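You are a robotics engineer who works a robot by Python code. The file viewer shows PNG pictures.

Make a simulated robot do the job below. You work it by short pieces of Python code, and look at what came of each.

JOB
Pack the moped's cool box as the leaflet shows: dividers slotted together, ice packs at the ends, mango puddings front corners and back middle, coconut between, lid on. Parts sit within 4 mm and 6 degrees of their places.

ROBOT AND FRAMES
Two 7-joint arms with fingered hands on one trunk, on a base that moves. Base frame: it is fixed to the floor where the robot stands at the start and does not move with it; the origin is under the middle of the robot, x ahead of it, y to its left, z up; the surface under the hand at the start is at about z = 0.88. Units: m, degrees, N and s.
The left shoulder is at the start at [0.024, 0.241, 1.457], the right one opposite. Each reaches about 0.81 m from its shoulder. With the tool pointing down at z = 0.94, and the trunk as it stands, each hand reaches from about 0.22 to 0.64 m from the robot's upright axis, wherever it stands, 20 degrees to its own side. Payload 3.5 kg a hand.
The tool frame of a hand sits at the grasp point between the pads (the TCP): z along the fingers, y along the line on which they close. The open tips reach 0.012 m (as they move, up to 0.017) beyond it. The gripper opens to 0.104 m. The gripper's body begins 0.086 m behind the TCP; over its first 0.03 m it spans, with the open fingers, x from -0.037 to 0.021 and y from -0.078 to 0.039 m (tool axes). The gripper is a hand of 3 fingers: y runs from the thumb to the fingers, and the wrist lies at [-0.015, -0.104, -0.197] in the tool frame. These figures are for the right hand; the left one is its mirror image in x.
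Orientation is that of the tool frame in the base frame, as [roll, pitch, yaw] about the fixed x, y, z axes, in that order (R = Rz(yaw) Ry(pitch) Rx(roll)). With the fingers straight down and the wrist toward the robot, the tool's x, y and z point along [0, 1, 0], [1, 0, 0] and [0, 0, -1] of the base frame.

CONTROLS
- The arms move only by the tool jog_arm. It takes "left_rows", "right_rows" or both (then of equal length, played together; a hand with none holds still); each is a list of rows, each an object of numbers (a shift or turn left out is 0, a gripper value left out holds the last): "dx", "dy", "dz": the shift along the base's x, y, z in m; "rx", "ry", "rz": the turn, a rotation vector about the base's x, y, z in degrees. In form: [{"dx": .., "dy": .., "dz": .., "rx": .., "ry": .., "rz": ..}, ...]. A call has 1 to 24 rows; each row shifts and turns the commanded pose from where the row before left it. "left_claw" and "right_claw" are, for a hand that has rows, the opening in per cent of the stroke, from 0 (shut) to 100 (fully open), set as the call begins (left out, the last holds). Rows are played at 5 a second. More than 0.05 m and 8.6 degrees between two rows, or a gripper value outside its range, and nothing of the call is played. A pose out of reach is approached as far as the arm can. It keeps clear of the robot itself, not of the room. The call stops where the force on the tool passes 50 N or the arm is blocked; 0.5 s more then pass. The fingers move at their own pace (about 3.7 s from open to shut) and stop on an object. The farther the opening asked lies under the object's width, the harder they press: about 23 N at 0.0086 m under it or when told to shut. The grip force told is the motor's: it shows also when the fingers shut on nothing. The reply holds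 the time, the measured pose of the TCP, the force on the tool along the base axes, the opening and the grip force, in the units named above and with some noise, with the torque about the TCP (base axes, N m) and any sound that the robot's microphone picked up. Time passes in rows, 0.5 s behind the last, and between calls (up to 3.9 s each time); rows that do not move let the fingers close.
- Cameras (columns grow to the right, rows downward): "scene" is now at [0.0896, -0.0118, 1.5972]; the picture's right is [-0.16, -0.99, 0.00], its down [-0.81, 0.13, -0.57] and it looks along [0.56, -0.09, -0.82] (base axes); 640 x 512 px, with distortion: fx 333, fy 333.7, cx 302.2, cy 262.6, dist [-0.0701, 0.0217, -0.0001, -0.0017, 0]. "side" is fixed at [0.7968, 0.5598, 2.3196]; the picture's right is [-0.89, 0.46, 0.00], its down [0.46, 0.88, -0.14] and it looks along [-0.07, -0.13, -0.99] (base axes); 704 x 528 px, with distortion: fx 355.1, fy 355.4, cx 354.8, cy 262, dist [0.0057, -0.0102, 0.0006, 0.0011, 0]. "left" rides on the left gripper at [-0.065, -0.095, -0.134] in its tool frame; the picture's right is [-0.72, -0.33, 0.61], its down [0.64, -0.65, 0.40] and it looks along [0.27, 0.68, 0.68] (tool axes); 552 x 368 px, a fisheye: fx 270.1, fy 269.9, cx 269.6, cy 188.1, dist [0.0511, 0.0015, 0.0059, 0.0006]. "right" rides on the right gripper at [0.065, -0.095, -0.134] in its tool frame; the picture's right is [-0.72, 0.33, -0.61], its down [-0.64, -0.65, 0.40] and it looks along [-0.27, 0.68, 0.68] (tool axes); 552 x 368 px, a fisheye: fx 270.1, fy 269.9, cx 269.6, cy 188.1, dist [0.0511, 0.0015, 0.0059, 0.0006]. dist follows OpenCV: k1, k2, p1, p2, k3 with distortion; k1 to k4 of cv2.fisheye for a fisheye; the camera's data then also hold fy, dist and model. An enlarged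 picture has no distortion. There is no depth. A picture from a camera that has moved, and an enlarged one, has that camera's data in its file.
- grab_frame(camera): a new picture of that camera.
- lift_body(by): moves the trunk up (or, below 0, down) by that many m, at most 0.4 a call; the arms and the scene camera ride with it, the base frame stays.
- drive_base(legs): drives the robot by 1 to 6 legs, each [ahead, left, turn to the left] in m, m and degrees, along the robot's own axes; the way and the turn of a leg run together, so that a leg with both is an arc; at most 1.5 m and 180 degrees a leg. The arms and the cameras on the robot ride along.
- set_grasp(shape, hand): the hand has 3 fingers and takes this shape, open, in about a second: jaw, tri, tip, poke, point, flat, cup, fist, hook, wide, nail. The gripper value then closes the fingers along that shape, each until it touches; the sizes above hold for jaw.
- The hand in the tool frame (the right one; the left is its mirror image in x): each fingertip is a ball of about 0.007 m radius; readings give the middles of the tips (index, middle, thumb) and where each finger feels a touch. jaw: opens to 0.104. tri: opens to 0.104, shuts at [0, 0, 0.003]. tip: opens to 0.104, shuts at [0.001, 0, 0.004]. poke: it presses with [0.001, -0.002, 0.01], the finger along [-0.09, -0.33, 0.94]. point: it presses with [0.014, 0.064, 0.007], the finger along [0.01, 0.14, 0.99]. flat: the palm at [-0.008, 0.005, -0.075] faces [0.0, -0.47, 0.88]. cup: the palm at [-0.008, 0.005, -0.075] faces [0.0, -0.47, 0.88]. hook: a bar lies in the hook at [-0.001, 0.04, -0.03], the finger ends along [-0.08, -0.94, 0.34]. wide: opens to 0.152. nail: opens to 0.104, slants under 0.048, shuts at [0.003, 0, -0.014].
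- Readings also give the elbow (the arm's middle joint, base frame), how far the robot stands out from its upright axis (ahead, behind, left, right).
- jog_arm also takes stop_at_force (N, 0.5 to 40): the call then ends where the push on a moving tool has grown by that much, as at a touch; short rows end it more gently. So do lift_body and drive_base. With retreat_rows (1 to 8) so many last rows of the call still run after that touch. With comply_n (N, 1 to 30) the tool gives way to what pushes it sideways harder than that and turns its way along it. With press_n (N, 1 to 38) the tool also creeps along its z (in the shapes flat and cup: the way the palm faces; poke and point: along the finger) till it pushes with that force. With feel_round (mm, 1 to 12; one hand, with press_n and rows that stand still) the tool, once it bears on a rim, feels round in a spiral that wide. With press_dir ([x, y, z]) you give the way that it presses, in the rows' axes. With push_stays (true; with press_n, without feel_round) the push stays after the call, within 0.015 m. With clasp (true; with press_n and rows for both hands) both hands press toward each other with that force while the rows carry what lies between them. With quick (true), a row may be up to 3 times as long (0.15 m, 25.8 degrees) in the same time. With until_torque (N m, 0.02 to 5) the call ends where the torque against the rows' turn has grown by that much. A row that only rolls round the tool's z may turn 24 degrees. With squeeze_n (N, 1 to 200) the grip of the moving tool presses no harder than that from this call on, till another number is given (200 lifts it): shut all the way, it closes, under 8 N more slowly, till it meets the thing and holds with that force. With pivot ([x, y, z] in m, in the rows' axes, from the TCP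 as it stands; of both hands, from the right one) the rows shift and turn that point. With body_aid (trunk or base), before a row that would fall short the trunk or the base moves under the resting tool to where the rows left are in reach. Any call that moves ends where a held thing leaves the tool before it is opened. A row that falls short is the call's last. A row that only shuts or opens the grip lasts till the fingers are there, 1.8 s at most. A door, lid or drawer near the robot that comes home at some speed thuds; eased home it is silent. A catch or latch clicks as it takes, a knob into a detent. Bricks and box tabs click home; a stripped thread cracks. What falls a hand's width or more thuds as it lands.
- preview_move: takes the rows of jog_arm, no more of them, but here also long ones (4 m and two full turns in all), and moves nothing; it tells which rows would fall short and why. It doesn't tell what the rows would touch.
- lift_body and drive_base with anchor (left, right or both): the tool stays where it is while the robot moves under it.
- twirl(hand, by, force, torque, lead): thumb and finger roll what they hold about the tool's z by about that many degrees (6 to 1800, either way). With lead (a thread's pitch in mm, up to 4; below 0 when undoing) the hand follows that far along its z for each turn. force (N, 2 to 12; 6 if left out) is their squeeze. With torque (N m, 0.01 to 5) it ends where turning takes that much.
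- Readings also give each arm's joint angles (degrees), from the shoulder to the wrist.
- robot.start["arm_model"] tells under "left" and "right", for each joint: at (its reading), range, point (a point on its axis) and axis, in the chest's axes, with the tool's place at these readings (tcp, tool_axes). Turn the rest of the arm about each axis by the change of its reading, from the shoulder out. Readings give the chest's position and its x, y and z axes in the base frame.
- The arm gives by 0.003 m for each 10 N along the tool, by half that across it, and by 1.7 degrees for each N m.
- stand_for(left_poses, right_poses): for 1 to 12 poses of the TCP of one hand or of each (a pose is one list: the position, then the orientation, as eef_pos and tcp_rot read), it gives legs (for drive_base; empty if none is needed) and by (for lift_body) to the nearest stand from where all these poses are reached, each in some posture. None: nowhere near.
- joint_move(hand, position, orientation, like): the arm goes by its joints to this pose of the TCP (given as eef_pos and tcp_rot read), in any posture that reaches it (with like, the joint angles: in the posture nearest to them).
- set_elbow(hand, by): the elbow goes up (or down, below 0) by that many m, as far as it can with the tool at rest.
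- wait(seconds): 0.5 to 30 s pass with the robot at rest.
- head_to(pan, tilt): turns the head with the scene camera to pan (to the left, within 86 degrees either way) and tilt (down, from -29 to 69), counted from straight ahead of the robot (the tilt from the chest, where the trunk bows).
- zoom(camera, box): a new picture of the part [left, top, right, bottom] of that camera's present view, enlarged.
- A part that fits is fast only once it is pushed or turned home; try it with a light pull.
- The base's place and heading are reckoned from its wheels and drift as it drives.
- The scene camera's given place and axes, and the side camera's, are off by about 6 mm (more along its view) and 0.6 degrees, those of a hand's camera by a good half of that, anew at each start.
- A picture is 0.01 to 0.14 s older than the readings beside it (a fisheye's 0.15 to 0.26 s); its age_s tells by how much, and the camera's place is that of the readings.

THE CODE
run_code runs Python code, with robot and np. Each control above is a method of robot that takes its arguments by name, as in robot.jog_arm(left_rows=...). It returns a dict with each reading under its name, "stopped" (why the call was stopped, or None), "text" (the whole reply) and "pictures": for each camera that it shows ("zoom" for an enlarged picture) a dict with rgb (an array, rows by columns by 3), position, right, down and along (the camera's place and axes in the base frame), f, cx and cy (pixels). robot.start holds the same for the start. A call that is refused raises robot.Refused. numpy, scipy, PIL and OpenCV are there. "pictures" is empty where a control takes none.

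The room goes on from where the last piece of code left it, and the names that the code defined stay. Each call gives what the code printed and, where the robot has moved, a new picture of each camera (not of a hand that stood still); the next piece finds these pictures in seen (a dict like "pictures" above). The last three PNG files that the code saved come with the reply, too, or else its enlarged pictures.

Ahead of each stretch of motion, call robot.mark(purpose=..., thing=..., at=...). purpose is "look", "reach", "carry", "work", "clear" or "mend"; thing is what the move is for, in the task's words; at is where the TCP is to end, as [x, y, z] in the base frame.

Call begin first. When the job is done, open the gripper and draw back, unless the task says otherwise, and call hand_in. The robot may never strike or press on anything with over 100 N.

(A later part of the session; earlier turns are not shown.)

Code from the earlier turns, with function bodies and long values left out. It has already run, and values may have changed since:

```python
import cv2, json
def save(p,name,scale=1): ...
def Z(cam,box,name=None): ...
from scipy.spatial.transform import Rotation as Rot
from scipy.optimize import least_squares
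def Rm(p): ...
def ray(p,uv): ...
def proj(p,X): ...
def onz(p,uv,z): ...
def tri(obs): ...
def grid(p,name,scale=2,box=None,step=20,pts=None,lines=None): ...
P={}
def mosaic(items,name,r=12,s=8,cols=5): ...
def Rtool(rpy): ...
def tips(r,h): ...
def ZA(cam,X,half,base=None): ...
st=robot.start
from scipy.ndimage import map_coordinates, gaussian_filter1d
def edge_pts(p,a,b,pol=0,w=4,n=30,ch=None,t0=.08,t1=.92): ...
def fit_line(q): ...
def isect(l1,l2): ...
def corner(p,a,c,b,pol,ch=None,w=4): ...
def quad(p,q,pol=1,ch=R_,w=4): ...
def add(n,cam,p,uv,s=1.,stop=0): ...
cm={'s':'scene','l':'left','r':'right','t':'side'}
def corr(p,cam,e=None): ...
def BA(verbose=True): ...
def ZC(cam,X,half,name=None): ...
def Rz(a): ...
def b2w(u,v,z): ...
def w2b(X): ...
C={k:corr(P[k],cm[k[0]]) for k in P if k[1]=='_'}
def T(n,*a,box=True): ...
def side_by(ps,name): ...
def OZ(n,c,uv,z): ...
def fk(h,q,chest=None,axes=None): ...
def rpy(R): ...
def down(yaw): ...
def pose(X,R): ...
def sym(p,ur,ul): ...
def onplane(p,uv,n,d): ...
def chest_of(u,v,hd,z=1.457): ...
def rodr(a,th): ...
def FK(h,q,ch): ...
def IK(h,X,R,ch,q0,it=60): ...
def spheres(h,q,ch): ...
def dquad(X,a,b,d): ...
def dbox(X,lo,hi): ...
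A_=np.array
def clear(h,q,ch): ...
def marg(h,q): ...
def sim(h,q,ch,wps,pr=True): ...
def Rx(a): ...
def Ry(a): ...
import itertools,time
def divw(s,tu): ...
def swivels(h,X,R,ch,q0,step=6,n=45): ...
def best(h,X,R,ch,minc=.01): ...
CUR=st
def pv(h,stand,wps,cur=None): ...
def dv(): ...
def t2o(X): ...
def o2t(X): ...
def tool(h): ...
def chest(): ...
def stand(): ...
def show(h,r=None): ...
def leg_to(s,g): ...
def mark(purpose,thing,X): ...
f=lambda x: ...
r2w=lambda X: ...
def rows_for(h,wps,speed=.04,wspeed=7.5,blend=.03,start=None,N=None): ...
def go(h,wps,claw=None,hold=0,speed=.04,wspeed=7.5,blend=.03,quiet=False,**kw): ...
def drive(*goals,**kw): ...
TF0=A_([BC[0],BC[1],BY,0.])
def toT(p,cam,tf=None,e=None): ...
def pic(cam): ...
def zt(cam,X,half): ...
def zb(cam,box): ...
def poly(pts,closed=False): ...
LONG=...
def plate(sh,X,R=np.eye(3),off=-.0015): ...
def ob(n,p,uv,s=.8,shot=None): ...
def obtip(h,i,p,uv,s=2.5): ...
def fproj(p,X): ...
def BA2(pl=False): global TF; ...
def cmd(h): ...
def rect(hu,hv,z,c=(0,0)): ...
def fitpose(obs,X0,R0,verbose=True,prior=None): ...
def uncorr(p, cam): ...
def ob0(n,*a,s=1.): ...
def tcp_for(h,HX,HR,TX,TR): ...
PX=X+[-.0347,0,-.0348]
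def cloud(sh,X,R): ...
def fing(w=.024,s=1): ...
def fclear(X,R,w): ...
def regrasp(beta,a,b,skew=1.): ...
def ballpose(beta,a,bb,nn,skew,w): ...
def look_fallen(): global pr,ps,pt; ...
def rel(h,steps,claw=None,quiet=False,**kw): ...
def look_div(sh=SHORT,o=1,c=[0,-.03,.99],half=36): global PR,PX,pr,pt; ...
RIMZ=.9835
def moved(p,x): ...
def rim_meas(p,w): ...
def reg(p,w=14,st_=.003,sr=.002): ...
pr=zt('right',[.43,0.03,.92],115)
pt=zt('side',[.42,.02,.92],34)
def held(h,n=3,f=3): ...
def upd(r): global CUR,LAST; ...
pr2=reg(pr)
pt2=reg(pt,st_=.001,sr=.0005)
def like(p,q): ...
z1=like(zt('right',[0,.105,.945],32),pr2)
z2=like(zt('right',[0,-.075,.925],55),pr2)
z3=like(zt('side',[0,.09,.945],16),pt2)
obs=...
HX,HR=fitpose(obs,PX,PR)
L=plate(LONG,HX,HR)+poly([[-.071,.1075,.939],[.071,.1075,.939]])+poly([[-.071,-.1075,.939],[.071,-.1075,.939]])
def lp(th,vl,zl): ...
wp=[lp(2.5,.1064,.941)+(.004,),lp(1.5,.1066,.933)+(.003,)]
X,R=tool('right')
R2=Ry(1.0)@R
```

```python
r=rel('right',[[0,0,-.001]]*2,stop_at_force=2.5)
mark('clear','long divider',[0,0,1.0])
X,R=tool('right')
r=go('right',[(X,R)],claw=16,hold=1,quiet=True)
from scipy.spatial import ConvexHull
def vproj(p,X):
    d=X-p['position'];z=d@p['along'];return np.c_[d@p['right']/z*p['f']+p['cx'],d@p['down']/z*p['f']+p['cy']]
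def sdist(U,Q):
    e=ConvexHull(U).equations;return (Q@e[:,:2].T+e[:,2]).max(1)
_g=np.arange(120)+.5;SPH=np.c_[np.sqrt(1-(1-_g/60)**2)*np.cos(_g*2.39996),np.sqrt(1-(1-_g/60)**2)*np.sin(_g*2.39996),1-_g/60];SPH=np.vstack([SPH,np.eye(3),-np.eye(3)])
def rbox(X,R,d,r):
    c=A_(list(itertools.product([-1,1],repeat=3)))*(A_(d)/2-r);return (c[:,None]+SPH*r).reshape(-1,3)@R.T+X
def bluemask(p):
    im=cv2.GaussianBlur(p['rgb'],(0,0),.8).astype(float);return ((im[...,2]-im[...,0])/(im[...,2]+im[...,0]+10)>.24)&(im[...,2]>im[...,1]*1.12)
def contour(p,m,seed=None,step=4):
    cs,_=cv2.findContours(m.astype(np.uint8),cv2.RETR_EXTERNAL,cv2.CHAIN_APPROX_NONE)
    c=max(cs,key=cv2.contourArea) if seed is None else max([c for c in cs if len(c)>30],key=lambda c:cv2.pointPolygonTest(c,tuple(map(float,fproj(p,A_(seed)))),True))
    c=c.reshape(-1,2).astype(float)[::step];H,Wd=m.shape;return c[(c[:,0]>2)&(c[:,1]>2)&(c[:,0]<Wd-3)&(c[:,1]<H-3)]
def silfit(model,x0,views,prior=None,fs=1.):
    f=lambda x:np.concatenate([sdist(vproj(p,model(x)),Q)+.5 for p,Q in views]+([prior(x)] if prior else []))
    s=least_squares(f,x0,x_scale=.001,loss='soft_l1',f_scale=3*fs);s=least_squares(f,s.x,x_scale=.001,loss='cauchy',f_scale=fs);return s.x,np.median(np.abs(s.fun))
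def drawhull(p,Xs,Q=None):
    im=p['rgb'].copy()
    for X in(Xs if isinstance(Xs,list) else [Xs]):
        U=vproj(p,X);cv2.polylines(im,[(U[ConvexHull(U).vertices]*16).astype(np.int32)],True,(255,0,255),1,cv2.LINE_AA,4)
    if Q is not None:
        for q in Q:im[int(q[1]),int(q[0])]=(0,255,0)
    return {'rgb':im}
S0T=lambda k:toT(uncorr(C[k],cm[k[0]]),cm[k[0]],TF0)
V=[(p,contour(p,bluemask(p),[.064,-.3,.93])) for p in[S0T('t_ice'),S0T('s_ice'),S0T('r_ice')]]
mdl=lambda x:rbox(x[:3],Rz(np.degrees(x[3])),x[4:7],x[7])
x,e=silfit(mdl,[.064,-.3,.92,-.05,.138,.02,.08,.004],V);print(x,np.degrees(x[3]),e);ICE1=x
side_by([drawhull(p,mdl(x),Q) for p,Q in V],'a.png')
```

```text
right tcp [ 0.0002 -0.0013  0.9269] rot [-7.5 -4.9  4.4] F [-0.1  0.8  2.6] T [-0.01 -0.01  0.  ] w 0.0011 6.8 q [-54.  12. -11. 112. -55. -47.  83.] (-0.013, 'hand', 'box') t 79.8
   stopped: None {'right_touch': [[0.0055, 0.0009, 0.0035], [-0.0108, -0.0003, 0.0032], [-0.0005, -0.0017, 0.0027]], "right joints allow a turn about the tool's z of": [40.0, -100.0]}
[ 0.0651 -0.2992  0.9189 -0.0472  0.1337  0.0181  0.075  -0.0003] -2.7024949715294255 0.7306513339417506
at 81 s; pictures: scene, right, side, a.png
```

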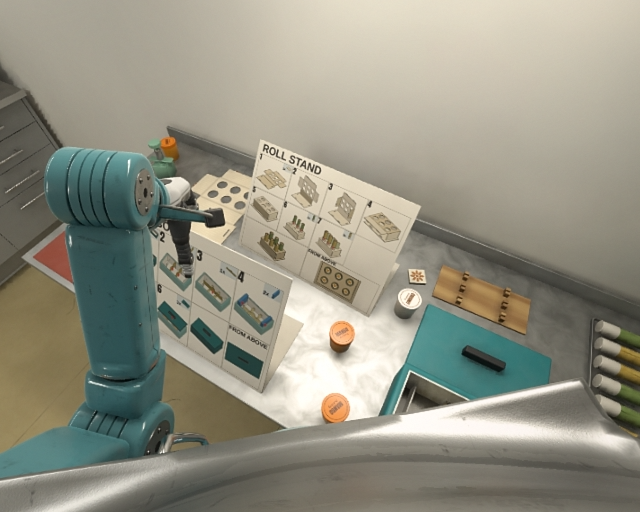

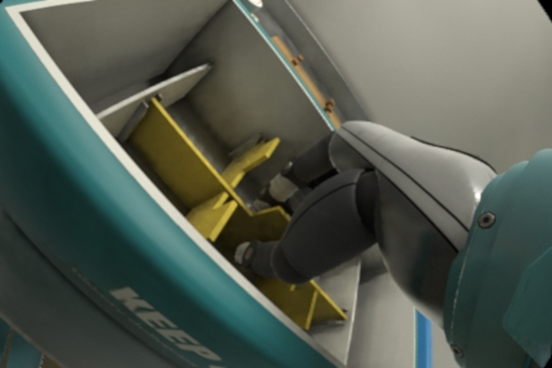

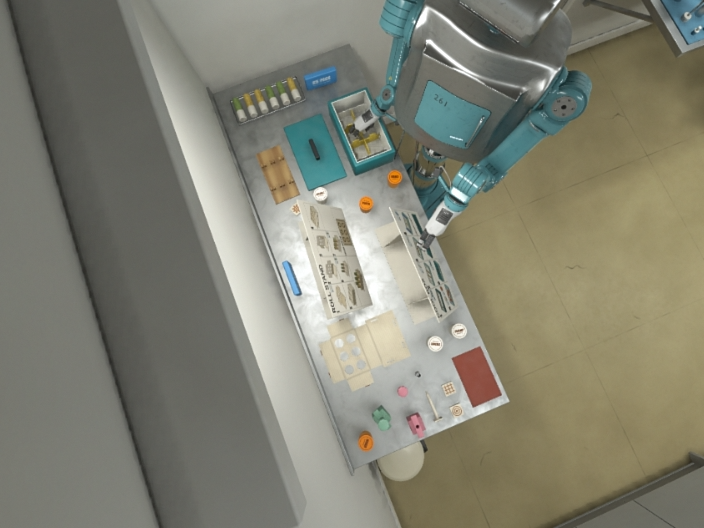

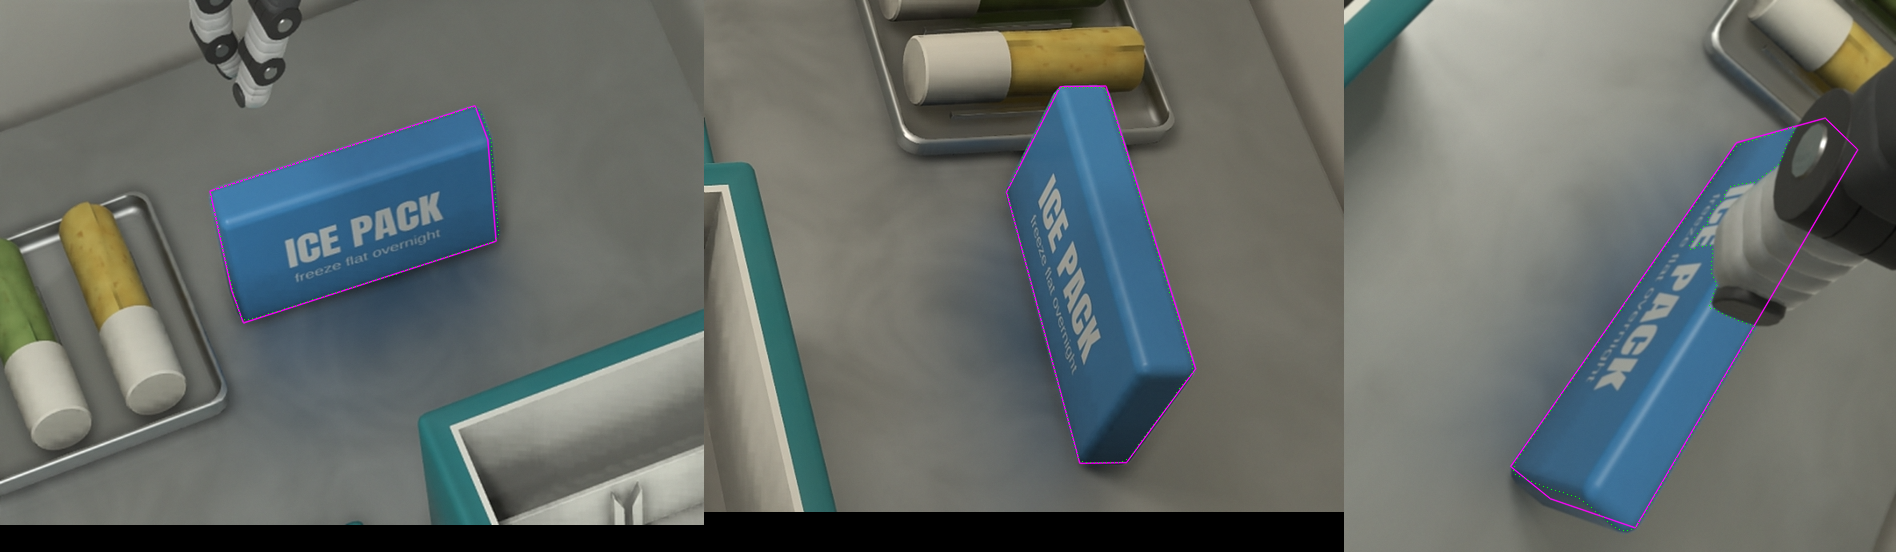

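```python
p2=S0T('t_ice2');Q2=contour(p2,bluemask(p2))
def f(x):
    m1=rbox(x[:3],Rz(np.degrees(x[3])),x[4:7],.004);m2=rbox(np.r_[x[7:9],x[2]],Rz(np.degrees(x[9])),x[4:7],.004)
    return np.concatenate([sdist(vproj(p,m1),Q)+.5 for p,Q in V[:2]]+[sdist(vproj(p2,m2),Q2)+.5,[(x[2]-x[6]/2-.8795)/.0003]])
s=least_squares(f,[.065,-.299,.919,-.047,.136,.022,.078,.48,.462,np.pi/2],x_scale=.001,loss='soft_l1');print(s.x,np.degrees(s.x[[3,9]]),np.median(np.abs(s.fun)))
ICE1=s.x[:4].copy();ID=s.x[4:7].copy();ICE2=np.r_[s.x[7:9],s.x[2],s.x[9]]
top=ICE1[2]+ID[2]/2
IR=Rz(90+np.degrees(ICE1[3]))@Ry(14)@down(0);print(IR)
IG=A_([ICE1[0],ICE1[1],top-.012])-IR@[-.001,0,.0035];print(IG)
X,R=tool('right')
wp=[(X+[0,0,.045],R,.018),(X+[.005,-.01,.085],R,.03),([.05,-.16,1.03],Rot.from_matrix(A_([IR,R])).mean().as_matrix()),(IG+[0,.01,.065],IR),(IG+[0,0,.035],IR,.02)]
print(pv('right',stand(),[('',w[0],w[1]) for w in wp]+[('',IG,IR),('',IG+[0,0,.12],IR),('',[0,-.123,1.07],IR),('',[0,-.123,.99],IR)]))
q,o=sim('right',A_(CUR['right_joint angles']),chest(),[('',w[0],w[1]) for w in wp]+[('',IG,IR),('',IG+[0,0,.12],IR),('',[0,-.123,1.07],IR),('',[0,-.123,.99],IR)])
```

```text
[ 0.0642 -0.2973  0.9215 -0.0359  0.1399  0.0131  0.0911  0.4865  0.4612  1.5667] [-2.0551 89.7682] 1.3232562026830124
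[[-0.9994  0.0348 -0.0087]
 [ 0.0359  0.9697 -0.2418]
 [-0.     -0.2419 -0.9703]]
[ 0.0633 -0.2964  0.9585]
right hand would fall short: row 5, 6 (row 5: joint 1, 7 at its end (1 is at the shoulder); short by 0.005 m and 0.0 degrees; another posture of the arm reaches the last pose; with body_aid the robot looks for a place from which the rows are in reach)
   [-59.  14. -11. 123. -52. -51.  78.] err 0.000 marg 7.0 (0.008, 'hand', 'box') elbow [-0.25 -0.2   1.31]
   [-64.  17.  -9. 132. -48. -54.  75.] err 0.000 marg 2.0 (0.05, 'hand', 'box') elbow [-0.25 -0.21  1.33]
   [-66. 101. -44. 120. -65. -60. 142.] err 0.000 marg 0.0 (0.075, 'hand', 'box') elbow [ 0.12 -0.21  1.48]
   [ -66.  101.  -50.   87. -117.  -49.  165.] err 0.000 marg 0.0 (0.062, 'wrist', 'rwall') elbow [ 0.11 -0.21  1.48]
   [ -66.   92.  -42.   80. -129.  -44.  172.] err 0.011 marg 0.0 (0.054, 'wrist', 'rwall') elbow [ 0.09 -0.23  1.46]
   [  29.   82. -140.   72. -125.  -46.  172.] err 0.000 marg 0.0 (0.054, 'wrist', 'rwall') elbow [ 0.09 -0.23  1.43]
   [ -25.  107.  -88.   93. -127.  -49.  169.] err 0.005 marg 0.0 (0.053, 'wrist', 'rwall') elbow [ 0.1  -0.22  1.54]
   [ -6. 108. -89. 131. -78. -21. 113.] err 0.000 marg 9.0 (0.087, 'wrist', 'rwall') elbow [ 0.09 -0.22  1.55]
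   [ -7.  93. -87. 117. -72. -20. 108.] err 0.000 marg 17.0 (0.058, 'hand', 'box') elbow [ 0.08 -0.24  1.47]
at 81 s; pictures: scene, side
```

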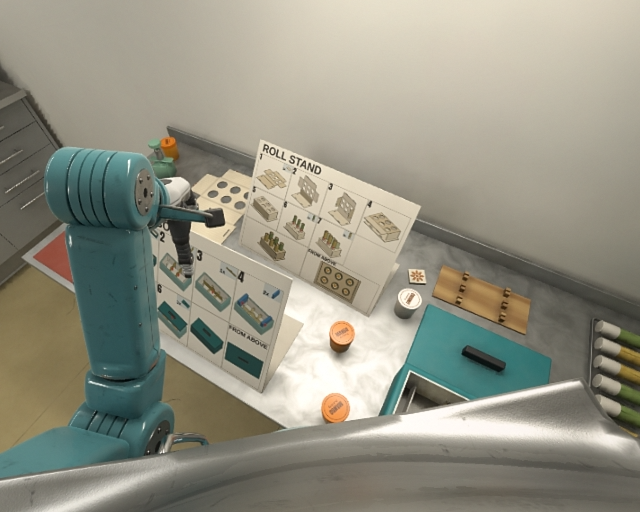

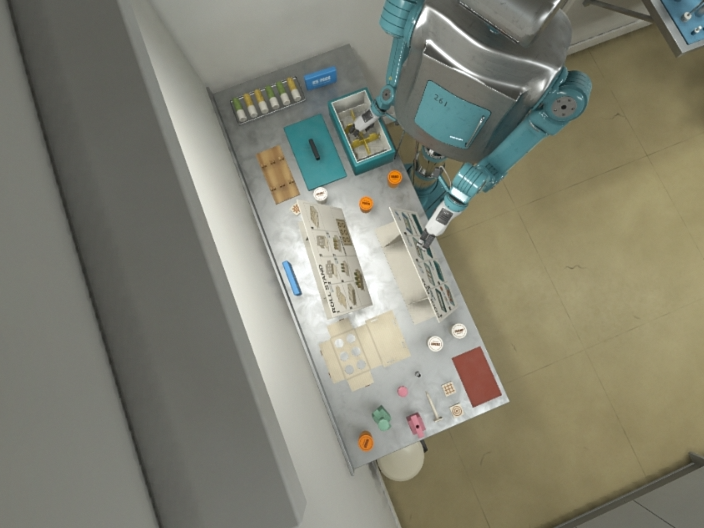

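```python
mdl=lambda x:rbox(x[:3],Rz(np.degrees(x[3])),x[4:7],.004)
x,e=silfit(mdl,[.064,-.3,.92,-.05,.136,.022,.078],V[:2],lambda x:A_([(x[2]-x[6]/2-.879)/.0001]));print(x,np.degrees(x[3]),e);ICE1=x[:4].copy();ID=x[4:7].copy()
for uv in[(258,140),(365,415),(307,112),(416,408),(280,109),(395,420)]:print(onz(p2,uv,.957))
_t=np.linspace(0,2*np.pi,72,endpoint=False);CIR=np.c_[np.cos(_t),np.sin(_t),0*_t]
def cupm(c,rt,rb,h,R=np.eye(3),hl=.008): return np.vstack([CIR*rt+[0,0,h],CIR*rt+[0,0,h-hl],CIR*rb])@R.T+A_(c)
def orange(p):
    im=cv2.GaussianBlur(p['rgb'],(0,0),.8).astype(float);return ((im[...,0]-im[...,2])/(im[...,2]+im[...,0]+10)>.3)&(im[...,0]>im[...,1]*1.22)
zs=zt('scene',[.096,.293,.915],30);zl=zt('left',[.096,.293,.915],30);zd=zt('side',[.096,.293,.915],14);zs1=zt('scene',[.252,.189,.915],26)
side_by([zs,zs1,zd],'a.png')
VV=[(p,contour(p,orange(p),[.096,.293,.93])) for p in[zs,zd,S0T('l_pud')]]
mdl=lambda x:cupm([x[0],x[1],x[2]],x[3],x[4],x[5])
x,e=silfit(mdl,[.096,.293,.879,.026,.022,.066],VV);print(x,e)
side_by([drawhull(p,mdl(x),Q) for p,Q in VV],'b.png')
```

```text
[ 0.0644 -0.2982  0.9204 -0.049   0.1373  0.0215  0.0774] -2.8075313452928747 0.33814488202665416
[0.4938 0.4036 0.957 ]
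[0.4929 0.5266 0.957 ]
[0.4708 0.4003 0.957 ]
[0.4726 0.5318 0.957 ]
[0.4808 0.3949 0.957 ]
[0.4823 0.5332 0.957 ]
[0.0976 0.2944 0.819  0.0283 0.0082 0.1252] 1.5059217293353697
at 81 s; pictures: a.png, b.png
```

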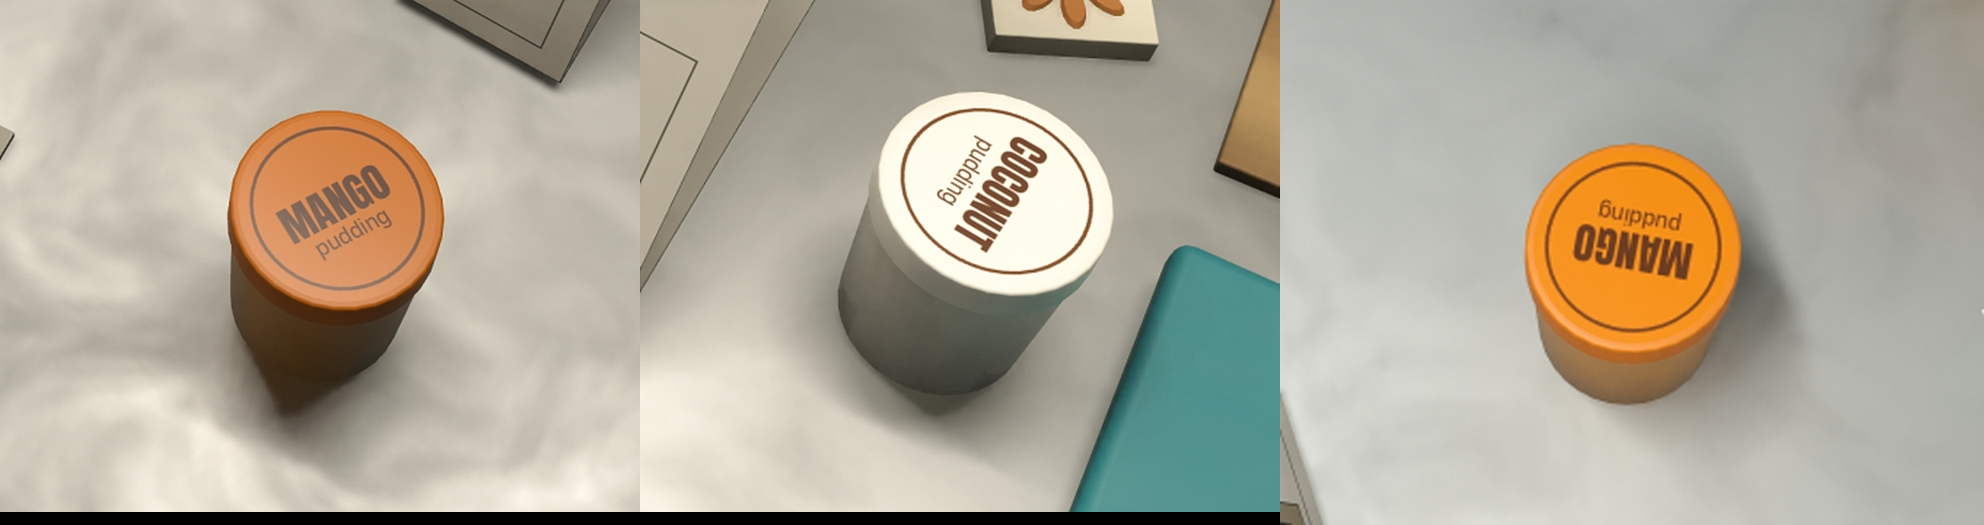

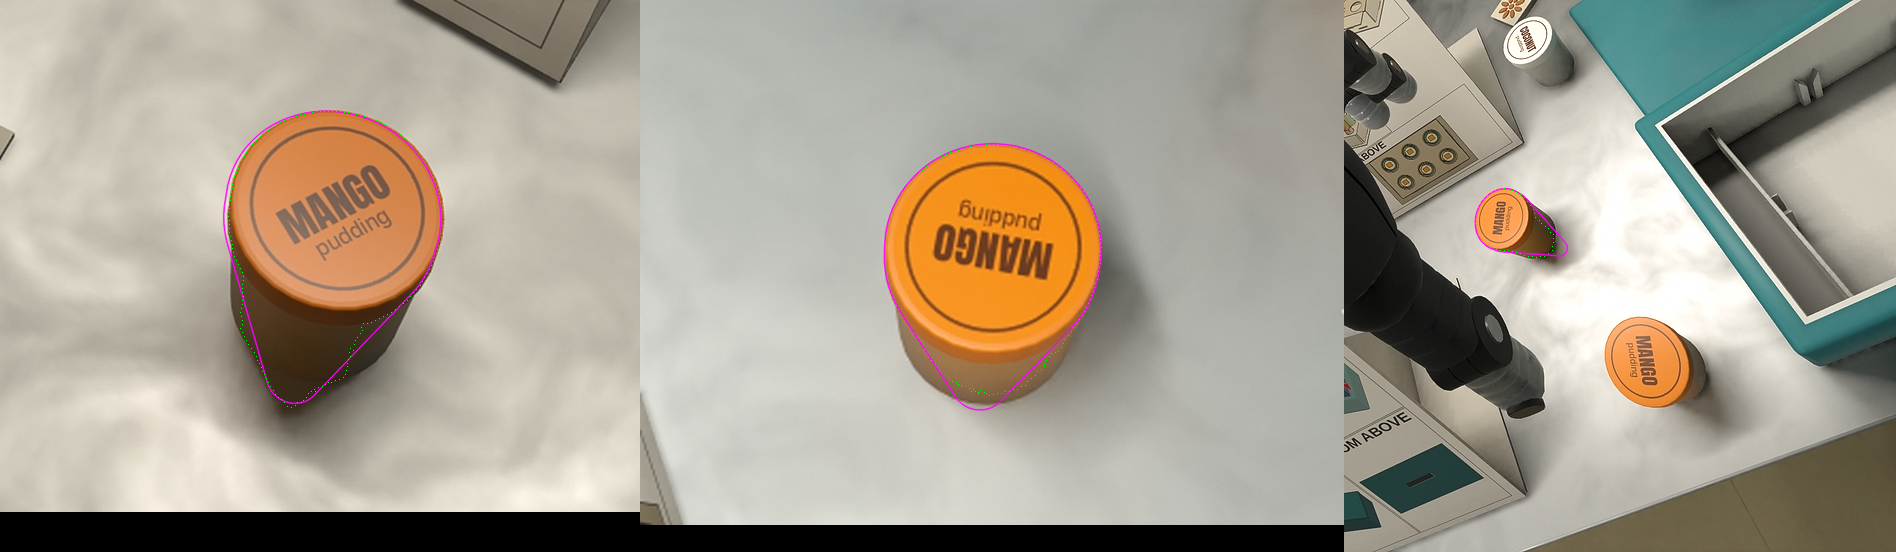

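```python
RING=.0222
def ring(p,c,R=np.eye(3),rng=.012,pts=False):
    g=cv2.GaussianBlur(p['rgb'][...,0].astype(np.float32),(0,0),.7);c=A_(c,float)
    samp=lambda X:map_coordinates(g,vproj(p,X).T[::-1],order=1,cval=0)
    def score(cc):
        a0=samp(CIR@R.T*RING+cc);b0=np.minimum(samp(CIR@R.T*(RING+.002)+cc),samp(CIR@R.T*(RING-.002)+cc));return np.clip((b0-a0)/(b0+20),0,.12).sum()
    for rg,stp in((rng,.0006),):
        cand=[c+R@[a,b,0] for a in np.arange(-rg,rg+1e-9,stp) for b in np.arange(-rg,rg+1e-9,stp)];c=max(cand,key=score)
    rs=np.arange(-.0022,.00221,.0001);Pn=[]
    for d in CIR:
        pr_=samp(c+np.outer(RING+rs,R@d));i=int(pr_[6:-6].argmin())+6;b0=min(pr_[:i].max(),pr_[i:].max())
        if (b0-pr_[i])/(b0+20)>.08:Pn.append(d[:2]*(RING+rs[i]))
    Pn=A_(Pn);s=least_squares(lambda x:(np.linalg.norm(Pn-x[:2],axis=1)-x[2])*1000,[0,0,RING],loss='cauchy',f_scale=.2,x_scale=.001)
    good=np.abs(s.fun)<.4
    if pts:return vproj(p,np.c_[Pn[good],np.zeros(good.sum())]@R.T+c)
    return c+R@np.r_[s.x[:2],0],s.x[2],int(good.sum())
def hull_edges(p,X,w=8):
    U=vproj(p,X);U=U[ConvexHull(U).vertices];U=np.vstack([U,U[:1]]);L=np.r_[0,np.cumsum(np.linalg.norm(np.diff(U,axis=0),axis=1))];im=p['rgb'].astype(float);out=[];ss=np.arange(-w,w+.01,.25)
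    for l in np.linspace(0,L[-1],150,endpoint=False):
        i=np.searchsorted(L,l,'right')-1;d=(U[i+1]-U[i])/(L[i+1]-L[i]);c=U[i]+d*(l-L[i]);nn=A_([d[1],-d[0]])
        g=sum(gaussian_filter1d(map_coordinates(im[...,k],[c[1]+ss*nn[1],c[0]+ss*nn[0]],order=1),3,order=1,mode='nearest')**2 for k in range(3));out.append(c+nn*(ss[g.argmax()]-.5))
    return A_(out)
for p in[zs,zd,S0T('l_pud')]:print(ring(p,[.097,.293,.944]))
print(ring(zs1,[.252,.189,.944]))
c=ring(zs1,[.252,.189,.944])[0];x=A_([c[0],c[1],.0275,.0245,.065])
mdl=lambda x:cupm([x[0],x[1],.944-x[4]],x[2],x[3],x[4]-.0007,hl=.010)
for _ in range(2):
    Q=hull_edges(zs1,mdl(x));x,e=silfit(mdl,x,[(zs1,Q)])
print(x,e);save(drawhull(zs1,mdl(x),Q),'a.png')
```

```text
(array([0.0989, 0.2938, 0.944 ]), np.float64(0.02257984368485183), 72)
(array([0.0974, 0.2941, 0.944 ]), np.float64(0.022585667543195485), 72)
(array([0.0991, 0.2951, 0.944 ]), np.float64(0.022577254077354926), 70)
(array([0.2551, 0.1888, 0.944 ]), np.float64(0.02256855956860537), 72)
[0.2555 0.1887 0.0277 0.0239 0.0656] 0.4299098211832586
at 81 s; pictures: a.png
```

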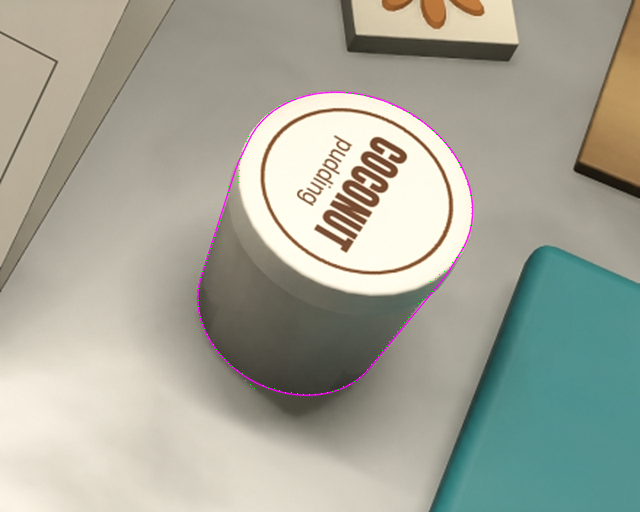

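```python
RING=.02256
X0_,R0_=A_(st['right_eef_pos']),Rtool(st['right_tcp_rot']);c_=lambda k,cam:corr(P[k],cam)
for n,o in{'DIP':[('side',(262,324)),('scene',(254,160)),('right',(317,97))],'PIP':[('side',(277,275)),('scene',(274,125)),('right',(344,76))],'IP':[('side',(492,193)),('scene',(379,354)),('right',(205,381))]}.items():
    Y,e=tri([(c_(cam+'_right',cam),uv) for cam,uv in o]);print(n,R0_.T@(Y-X0_),e)
for n,uv in[('mDIP',(215,303)),('mPIP',(209,250))]:print(n,[R0_.T@(onz(c_('side_right','side'),uv,X0_[2]+dz)-X0_) for dz in((.011,) if n=='mDIP' else (.037,))])
FA={'idx':([(.006,.019,.0036),(.007,.0265,-.0086),(.0085,.034,-.0327),(.01,.022,-.075)],[(.006,.0585,.003),(.0065,.0605,-.011),(.008,.056,-.036),(.01,.022,-.075)],(.007,.0078,.0086,.01)),
'mid':([(-.011,.019,.0034),(-.0105,.030,-.007),(-.01,.042,-.03),(-.009,.028,-.075)],[(-.011,.059,.0035),(-.0105,.064,-.011),(-.01,.065,-.037),(-.009,.028,-.075)],(.007,.0078,.0086,.01)),
'th':([(0,-.0205,.003),(0,-.0315,-.0154),(-.003,-.04,-.045),(-.005,-.035,-.085)],[(0,-.06,.002),(0,-.059,-.019),(-.003,-.053,-.05),(-.005,-.035,-.085)],(.0078,.009,.012,.018))}
def fing2(w,h):
    t=(w-.024)/.08;Pp=[];rr=[];nm=[]
    for k,(a0,a1,rs) in FA.items():
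        c=(A_(a0)*(1-t)+A_(a1)*t)*[1 if h=='right' else -1,1,1]
        for i in range(3):
            for s_ in np.linspace(0,1,6)[:5]:Pp.append(c[i]*(1-s_)+c[i+1]*s_);rr.append(rs[i]*(1-s_)+rs[i+1]*s_);nm.append(k+str(i))
    return A_(Pp),A_(rr),nm
CELL={'FL':(-.0364,.0732),'FM':(-.0364,0),'FR':(-.0364,-.0732),'BL':(.0364,.0732),'BM':(.0364,0),'BR':(.0364,-.0732)}
BXS={'wallB':([.071,-.15,.8],[.087,.15,.984]),'wallF':([-.087,-.15,.8],[-.071,.15,.984]),'wallL':([-.08,.135,.8],[.08,.15,.984]),'wallR':([-.08,-.15,.8],[.08,-.135,.984]),'iceL':([-.07,.112,.8],[.07,.135,.9735]),'iceR':([-.07,-.135,.8],[.07,-.112,.9735]),'long':([-.002,-.11,.8],[.002,.11,.936]),'ltab':([-.002,-.0138,.8],[.002,.0138,.956])}
for sv in(1,-1):
    BXS['s%d'%sv]=([-.07,sv*.0366-.002,.8],[.07,sv*.0366+.002,.936])
    for su in(1,-1):BXS['tab%d%d'%(su,sv)]=([su*.0366-.0138,sv*.0366-.002,.8],[su*.0366+.0138,sv*.0366+.002,.956])
_lo=A_([v[0] for v in BXS.values()]);_hi=A_([v[1] for v in BXS.values()]);_bn=list(BXS)
def cupgrip(top,psi,al,ga,h,depth=.005):
    R=Rz(psi)@Rx(ga)@Ry(al)@down(0);s_=1 if h=='right' else -1
    B=A_([(.006*s_,.034,.0035),(-.011*s_,.034,.0035),(0,-.0355,.003)])@R.T
    mid=(B[0]+B[1]+2*B[2])/4;return A_([top[0]-mid[0],top[1]-mid[1],top[2]-depth-B[:,2].max()]),R
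def cellclear(X,R,F,others=()):
    Pp=F[0]@R.T+X;D=np.linalg.norm(np.maximum(np.maximum(_lo[:,None]-Pp,Pp-_hi[:,None]),0),axis=2)-F[1];i=np.unravel_index(D.argmin(),D.shape);b=(D[i],_bn[i[0]],F[2][i[1]])
    for o in others:
        d=np.hypot(np.maximum(np.linalg.norm(Pp[:,:2]-CELL[o],axis=1)-.0277,0),np.maximum(Pp[:,2]-.9615,0))-F[1];b=min(b,(d.min(),'cup'+o,F[2][d.argmin()]))
    return b
def drop(cell,psi,al,ga,h,others,F,need=.001,depth=.005):
    X,R=cupgrip(np.r_[CELL[cell],.9615],psi,al,ga,h,depth)
    for d in range(0,40):
        c=cellclear(X+[0,0,d/1000],R,F,others)
        if c[0]>=need:return d
    return 99
for cell,others in[('FL',[]),('BM',['FL','FR']),('FM',['FL','FR','BM']),('BL',['FL','BM'])]:
  for h in('right',):
    F=fing2(.060,h);print(cell,h)
    for al in(0,8,16):print('  al',al,' '.join('%d:%d'%(psi,drop(cell,psi,al,0,h,others,F)) for psi in range(-180,180,15)))
```

```text
DIP [ 0.0138  0.0528 -0.0124] [0.6, 1.8, 1.7]
PIP [ 0.0163  0.0435 -0.0355] [1.9, 2.4, 3.2]
IP [ 0.0106 -0.0535 -0.0203] [0.8, 0.5, 0.4]
mDIP [array([-0.0051,  0.0648, -0.011 ])]
mPIP [array([-0.0071,  0.0625, -0.037 ])]
FL right
  al 0 -180:36 -165:36 -150:36 -135:36 -120:32 -105:25 -90:26 -75:26 -60:24 -45:28 -30:36 -15:36 0:36 15:36 30:36 45:33 60:25 75:26 90:26 105:26 120:26 135:36 150:36 165:36
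  al 8 -180:99 -165:99 -150:99 -135:99 -120:99 -105:25 -90:25 -75:25 -60:23 -45:25 -30:35 -15:36 0:36 15:36 30:36 45:32 60:35 75:36 90:36 105:36 120:36 135:99 150:99 165:99
  al 16 -180:99 -165:99 -150:99 -135:99 -120:99 -105:28 -90:28 -75:28 -60:28 -45:26 -30:35 -15:36 0:36 15:36 30:35 45:99 60:99 75:99 90:99 105:99 120:99 135:99 150:99 165:99
BM right
  al 0 -180:36 -165:36 -150:36 -135:33 -120:8 -105:8 -90:8 -75:8 -60:24 -45:36 -30:36 -15:36 0:36 15:36 30:36 45:36 60:32 75:8 90:8 105:8 120:8 135:28 150:36 165:36
  al 8 -180:36 -165:36 -150:36 -135:32 -120:18 -105:18 -90:19 -75:19 -60:35 -45:99 -30:99 -15:99 0:99 15:99 30:99 45:99 60:99 75:18 90:19 105:19 120:19 135:25 150:35 165:36
  al 16 -180:36 -165:36 -150:35 -135:30 -120:28 -105:28 -90:28 -75:28 -60:99 -45:99 -30:99 -15:99 0:99 15:99 30:99 45:99 60:99 75:28 90:28 105:28 120:28 135:26 150:35 165:36
FM right
  al 0 -180:36 -165:36 -150:36 -135:36 -120:32 -105:9 -90:9 -75:11 -60:8 -45:28 -30:36 -15:36 0:36 15:36 30:36 45:33 60:8 75:9 90:9 105:11 120:24 135:36 150:36 165:36
  al 8 -180:99 -165:99 -150:99 -135:99 -120:99 -105:18 -90:19 -75:20 -60:19 -45:25 -30:35 -15:36 0:36 15:36 30:36 45:32 60:18 75:18 90:19 105:20 120:35 135:99 150:99 165:99
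  al 16 -180:99 -165:99 -150:99 -135:99 -120:99 -105:28 -90:28 -75:30 -60:28 -45:26 -30:35 -15:36 0:36 15:36 30:35 45:30 60:28 75:28 90:28 105:30 120:99 135:99 150:99 165:99
BL right
  al 0 -180:36 -165:36 -150:36 -135:33 -120:22 -105:25 -90:26 -75:26 -60:24 -45:36 -30:36 -15:36 0:36 15:36 30:36 45:36 60:32 75:26 90:26 105:26 120:26 135:28 150:36 165:36
  al 8 -180:36 -165:36 -150:36 -135:32 -120:22 -105:25 -90:25 -75:25 -60:35 -45:99 -30:99 -15:99 0:99 15:99 30:99 45:99 60:99 75:36 90:36 105:36 120:36 135:34 150:35 165:36
  al 16 -180:36 -165:36 -150:35 -135:30 -120:28 -105:28 -90:28 -75:30 -60:99 -45:99 -30:99 -15:99 0:99 15:99 30:99 45:99 60:99 75:99 90:99 105:99 120:99 135:99 150:35 165:36
at 81 s; pictures: none, as the robot has not moved
```

```python
FA['idx']=(FA['idx'][0],[(.006,.0585,.003),(.0065,.056,-.012),(.008,.049,-.036),(.01,.022,-.075)],FA['idx'][2])
FA['th']=(FA['th'][0],[(0,-.06,.002),(0,-.056,-.02),(-.003,-.05,-.05),(-.005,-.035,-.085)],FA['th'][2])
_c=CIR[::3];CUPP=np.vstack([_c*r_+[0,0,z_] for r_,z_ in[(.0277,.066),(.0277,.061),(.0277,.056),(.0263,.045),(.026,.04),(.0257,.035)]]);FLOOR=.8955
def lean(cell,tu,tv):
    th=np.hypot(tu,tv);c=np.r_[CELL[cell],FLOOR]
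    if th<1e-6:return c,np.eye(3)
    d=A_([tu,tv,0])/th;D=Rot.from_rotvec(np.cross([0,0,1],d)*np.radians(th)).as_matrix();pv_=c+d*.0235;return pv_+D@(c-pv_),D
def place(cell,psi,al,ga,tu,tv,h,depth=.005):
    c,D=lean(cell,tu,tv);X,R=cupgrip(A_([0,0,.066]),psi,al,ga,h,depth);return c+D@X,D@R
def cupclear(cell,tu,tv,others):
    c,D=lean(cell,tu,tv);return cellclear(c,D,(CUPP,np.zeros(len(CUPP)),['cup']*len(CUPP)),others)[0]
t0=time.time();OPT={}
ORD={'FL':[],'FR':[],'BM':['FL','FR'],'FM':['FL','FR','BM'],'BL':['FL','BM','FM'],'BR':['FR','BM','FM']}
for cell in('FL','BM','FM','BL'):
  others=ORD[cell];su=-np.sign(CELL[cell][0])
  leans=[(tu*su,tv) for tu in range(0,13,2) for tv in range(-6,7,2) if cupclear(cell,tu*su,tv,others)>.0015]
  for h in('right','left'):
    F=fing2(.060,h);o=[]
    for psi in range(-130,131,10):
        b=(999,)
        for tu,tv in leans:
          for ga in(-12,0,12):
            X,R=place(cell,psi,0,ga,tu,tv,h)
            for d in(0,2,4,6,8,11,14,18):
                cst=d+.8*np.hypot(tu,tv)+abs(ga)*.1
                if cst>=b[0]:break
                if cellclear(X+[0,0,d/1000],R,F,others)[0]>.001:b=(cst,d,int(tu),tv,ga);break
        if b[0]<19:o.append('%d:d%d(%d,%d,g%d)'%((psi,)+b[1:]))
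    print(cell,h,' '.join(o))
print(time.time()-t0)
```

```text
FL right -130:d6(8,0,g-12) -120:d6(8,-4,g0) -60:d8(6,-4,g0) -50:d0(6,-2,g0) -40:d0(4,-2,g-12) -30:d0(8,0,g0) 30:d0(8,0,g12) 40:d0(4,0,g12) 50:d0(0,-4,g12)
FL left -130:d6(6,-2,g0) -120:d8(2,-4,g0) -70:d14(4,-4,g0) -60:d4(8,-4,g-12) -50:d0(4,-2,g0) -40:d0(4,0,g-12) -30:d0(8,-4,g0) 30:d0(8,-2,g0) 40:d0(4,-4,g12) 50:d14(0,-4,g12) 130:d8(8,-4,g0)
BM right -130:d0(-4,0,g0) -120:d6(0,2,g0) -110:d8(0,0,g0) -100:d8(0,0,g0) -90:d8(0,0,g0) -80:d8(0,0,g0) -70:d8(0,0,g0) -60:d6(-2,2,g0) -50:d6(-4,4,g12) 60:d6(-4,-4,g-12) 70:d8(0,0,g0) 80:d8(0,0,g0) 90:d8(0,0,g0) 100:d8(0,0,g0) 110:d8(0,0,g0) 120:d8(0,0,g0) 130:d4(-2,-2,g0)
BM left -130:d4(-2,2,g0) -120:d8(0,0,g0) -110:d8(0,0,g0) -100:d8(0,0,g0) -90:d8(0,0,g0) -80:d8(0,0,g0) -70:d8(0,0,g0) -60:d6(-4,4,g12) 50:d6(-4,-4,g-12) 60:d6(-2,-2,g0) 70:d8(0,0,g0) 80:d8(0,0,g0) 90:d8(0,0,g0) 100:d8(0,0,g0) 110:d8(0,0,g0) 120:d6(0,-2,g0) 130:d0(-4,0,g0)
FM right -120:d6(4,4,g-12) -110:d8(0,0,g0) -100:d8(2,0,g0) -90:d8(2,0,g0) -80:d11(0,0,g0) -70:d8(2,2,g0) -60:d8(0,0,g0) -50:d4(2,2,g0) -40:d0(4,-4,g-12) 40:d11(4,2,g12) 50:d0(4,0,g0) 60:d6(0,-2,g0) 70:d8(0,0,g0) 80:d8(2,0,g0) 90:d8(2,0,g0) 100:d11(0,0,g0) 110:d11(0,0,g0) 120:d6(2,-2,g0) 130:d6(4,-4,g12)
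FM left -130:d6(4,4,g-12) -120:d6(2,2,g0) -110:d11(0,0,g0) -100:d11(0,0,g0) -90:d8(2,0,g0) -80:d8(2,0,g0) -70:d8(0,0,g0) -60:d6(0,2,g0) -50:d0(4,0,g0) -40:d11(4,-2,g-12) 40:d0(4,4,g12) 50:d4(2,-2,g0) 60:d8(0,0,g0) 70:d8(2,-2,g0) 80:d11(0,0,g0) 90:d8(2,0,g0) 100:d8(2,0,g0) 110:d8(0,0,g0) 120:d6(4,-4,g12)
BL right -130:d0(-4,-2,g0) -120:d4(-8,-4,g12) -110:d14(-4,-4,g0) -60:d14(-2,-4,g0) -50:d6(-6,-2,g0) -40:d2(-8,0,g0) 50:d8(-8,-4,g0) 130:d14(0,-4,g-12)
BL left -130:d0(-6,-2,g0) -120:d8(-8,-4,g0) -60:d11(-6,-4,g0) -50:d6(-8,0,g12) 40:d2(-8,-4,g0) 130:d0(0,-4,g-12)
7.110909461975098
at 81 s; pictures: none, as the robot has not moved
```

```python
top=.9575
IR=down(-90+np.degrees(ICE1[3]));IG=A_([ICE1[0],ICE1[1],top-.008])-IR@[-.001,0,.0035];print(IG)
X,R=tool('right')
wp=[(X+[0,0,.045],R,.018),(X+[.005,-.01,.085],R,.03),([.045,-.16,1.025],down(-45)),(IG+[0,.01,.06],IR),(IG+[0,0,.035],IR,.02)]
s=stand();W_=[('',w[0],w[1]) for w in wp]+[('',IG,IR)]
print(pv('right',s,W_))
q,o=sim('right',A_(CUR['right_joint angles']),chest(),W_)
for dz in(0,.05,.11):
    s2=s+[0,0,0,dz];W2=[('',w[1]+A_([0,0,dz]),w[2]) for w in W_]+[('',IG+[0,0,.125],IR),('',[0,-.123,1.07],down(-90)),('',[0,-.123,.995],down(-90))]
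    print(dz,pv('right',s2,W2)[:250]);sim('right',q,chest_of(*s2),W2[-3:])
```

```text
[ 0.0654 -0.2982  0.953 ]
every row is in reach
   [-59.  14. -11. 123. -52. -51.  78.] err 0.000 marg 7.0 (0.008, 'hand', 'box') elbow [-0.25 -0.2   1.31]
   [-64.  17.  -9. 132. -48. -54.  75.] err 0.000 marg 2.0 (0.05, 'hand', 'box') elbow [-0.25 -0.21  1.33]
   [-66.  79. -21. 132.  -9. -82. 166.] err 0.000 marg 0.0 (0.073, 'hand', 'box') elbow [ 0.04 -0.26  1.44]
   [-66.  73.  -3. 107.  32. -71. 172.] err 0.041 marg 0.0 (0.064, 'hand', 'box') elbow [ 0.02 -0.27  1.42]
   [-66.  73.  -6. 102.  32. -64. 172.] err 0.024 marg 0.0 (0.088, 'hand', 'box') elbow [ 0.02 -0.27  1.42]
   [-64.  69.  -8.  99.  28. -60. 171.] err 0.000 marg 1.0 (0.089, 'hand', 'box') elbow [ 0.   -0.27  1.41]
0 every row is in reach
   [-66.  71.   3. 113.  33. -85. 172.] err 0.091 marg 0.0 (0.082, 'hand', 'box') elbow [ 0.01 -0.27  1.42]
   [ -55.   20.   12.  143.   -6. -114.  132.] err 0.000 marg 0.0 (0.125, 'elbow', 'rwall') elbow [-0.21 -0.21  1.31]
   [ -51.   18.    6.  127.   -9. -103.  135.] err 0.000 marg 7.0 (0.06, 'hand', 'box') elbow [-0.21 -0.2   1.29]
0.05 every row is in reach
   [-66.  75.  -4. 105.  35. -70. 172.] err 0.055 marg 0.0 (0.115, 'elbow', 'rwall') elbow [ 0.03 -0.26  1.48]
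   [ -54.   39.   -3.  133.    6. -107.  157.] err 0.043 marg 0.0 (0.107, 'elbow', 'rwall') elbow [-0.12 -0.25  1.38]
   [-45.  36. -11. 116.   2. -97. 157.] err 0.000 marg 13.0 (0.06, 'hand', 'box') elbow [-0.13 -0.23  1.34]
0.11 every row is in reach
   [-66.  72.  -7. 100.  30. -60. 172.] err 0.008 marg 0.0 (0.113, 'elbow', 'rwall') elbow [ 0.01 -0.27  1.53]
   [-42.  50. -22. 119.  12. -97. 172.] err 0.000 marg 0.0 (0.11, 'elbow', 'rwall') elbow [-0.06 -0.24  1.43]
   [-33.  42. -28. 101.   8. -88. 168.] err 0.000 marg 2.0 (0.06, 'hand', 'box') elbow [-0.07 -0.21  1.39]
at 81 s; pictures: scene, side
```

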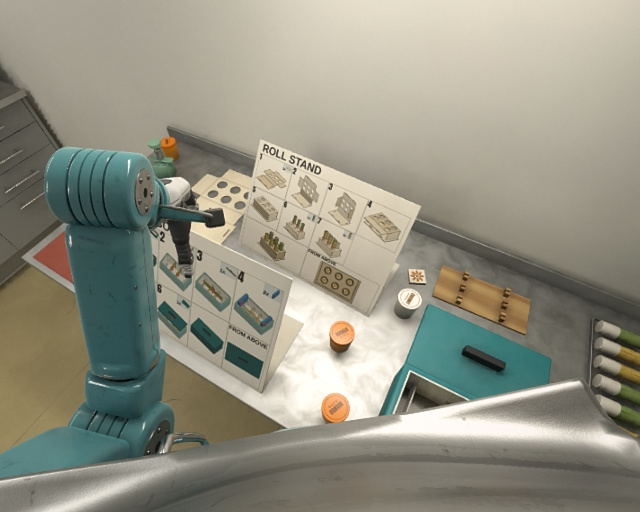

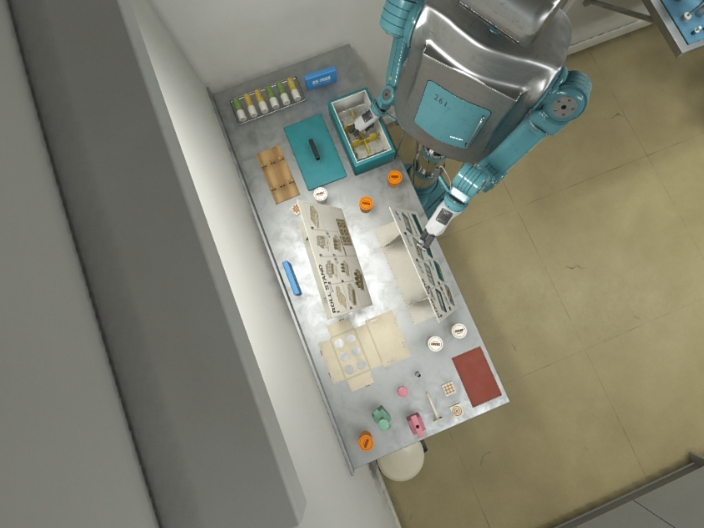

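```python
mark('reach','first ice pack',IG)
wp=[(X+[0,0,.045],R,.02),(X+[.01,-.01,.085],R,.03),([.07,-.15,1.025],down(-35)),(IG+[0,.01,.06],IR),(IG+[0,0,.03],IR,.02)]
r=go('right',wp,claw=38)
def ice_model(X,R): return rbox(A_(X),R,ID,.004)
pr=zb('right',[70,90,348,368]);pt=zt('side',[.03,-.12,.95],62)
M=ice_model(ICE1[:3],Rz(np.degrees(ICE1[3])))
grid({**pr,**drawhull(pr,M)},'a.png',2,pts=proj(pr,[o2t(t) for t in tips(CUR,'right')]),lines=rect(.0747,.1388,RIMZ)[1:2]);grid({**pt,**drawhull(pt,M)},'b.png',2,pts=proj(pt,[o2t(t) for t in tips(CUR,'right')]))
```

```text
right tcp [ 0.067  -0.2972  0.9845] rot [  0.1   0.3 -92.8] F [-0.1 -0.5  1. ] T [-0.01 -0.   -0.01] w 0.0385 0.2 q [-47.  12.  42. 106.   1. -81. 103.] (0.105, 'hand', 'box') t 85.6
   stopped: None {"right joints allow a turn about the tool's z of": [100.0, -60.0]}
at 86 s; pictures: scene, right, side, a.png, b.png
```

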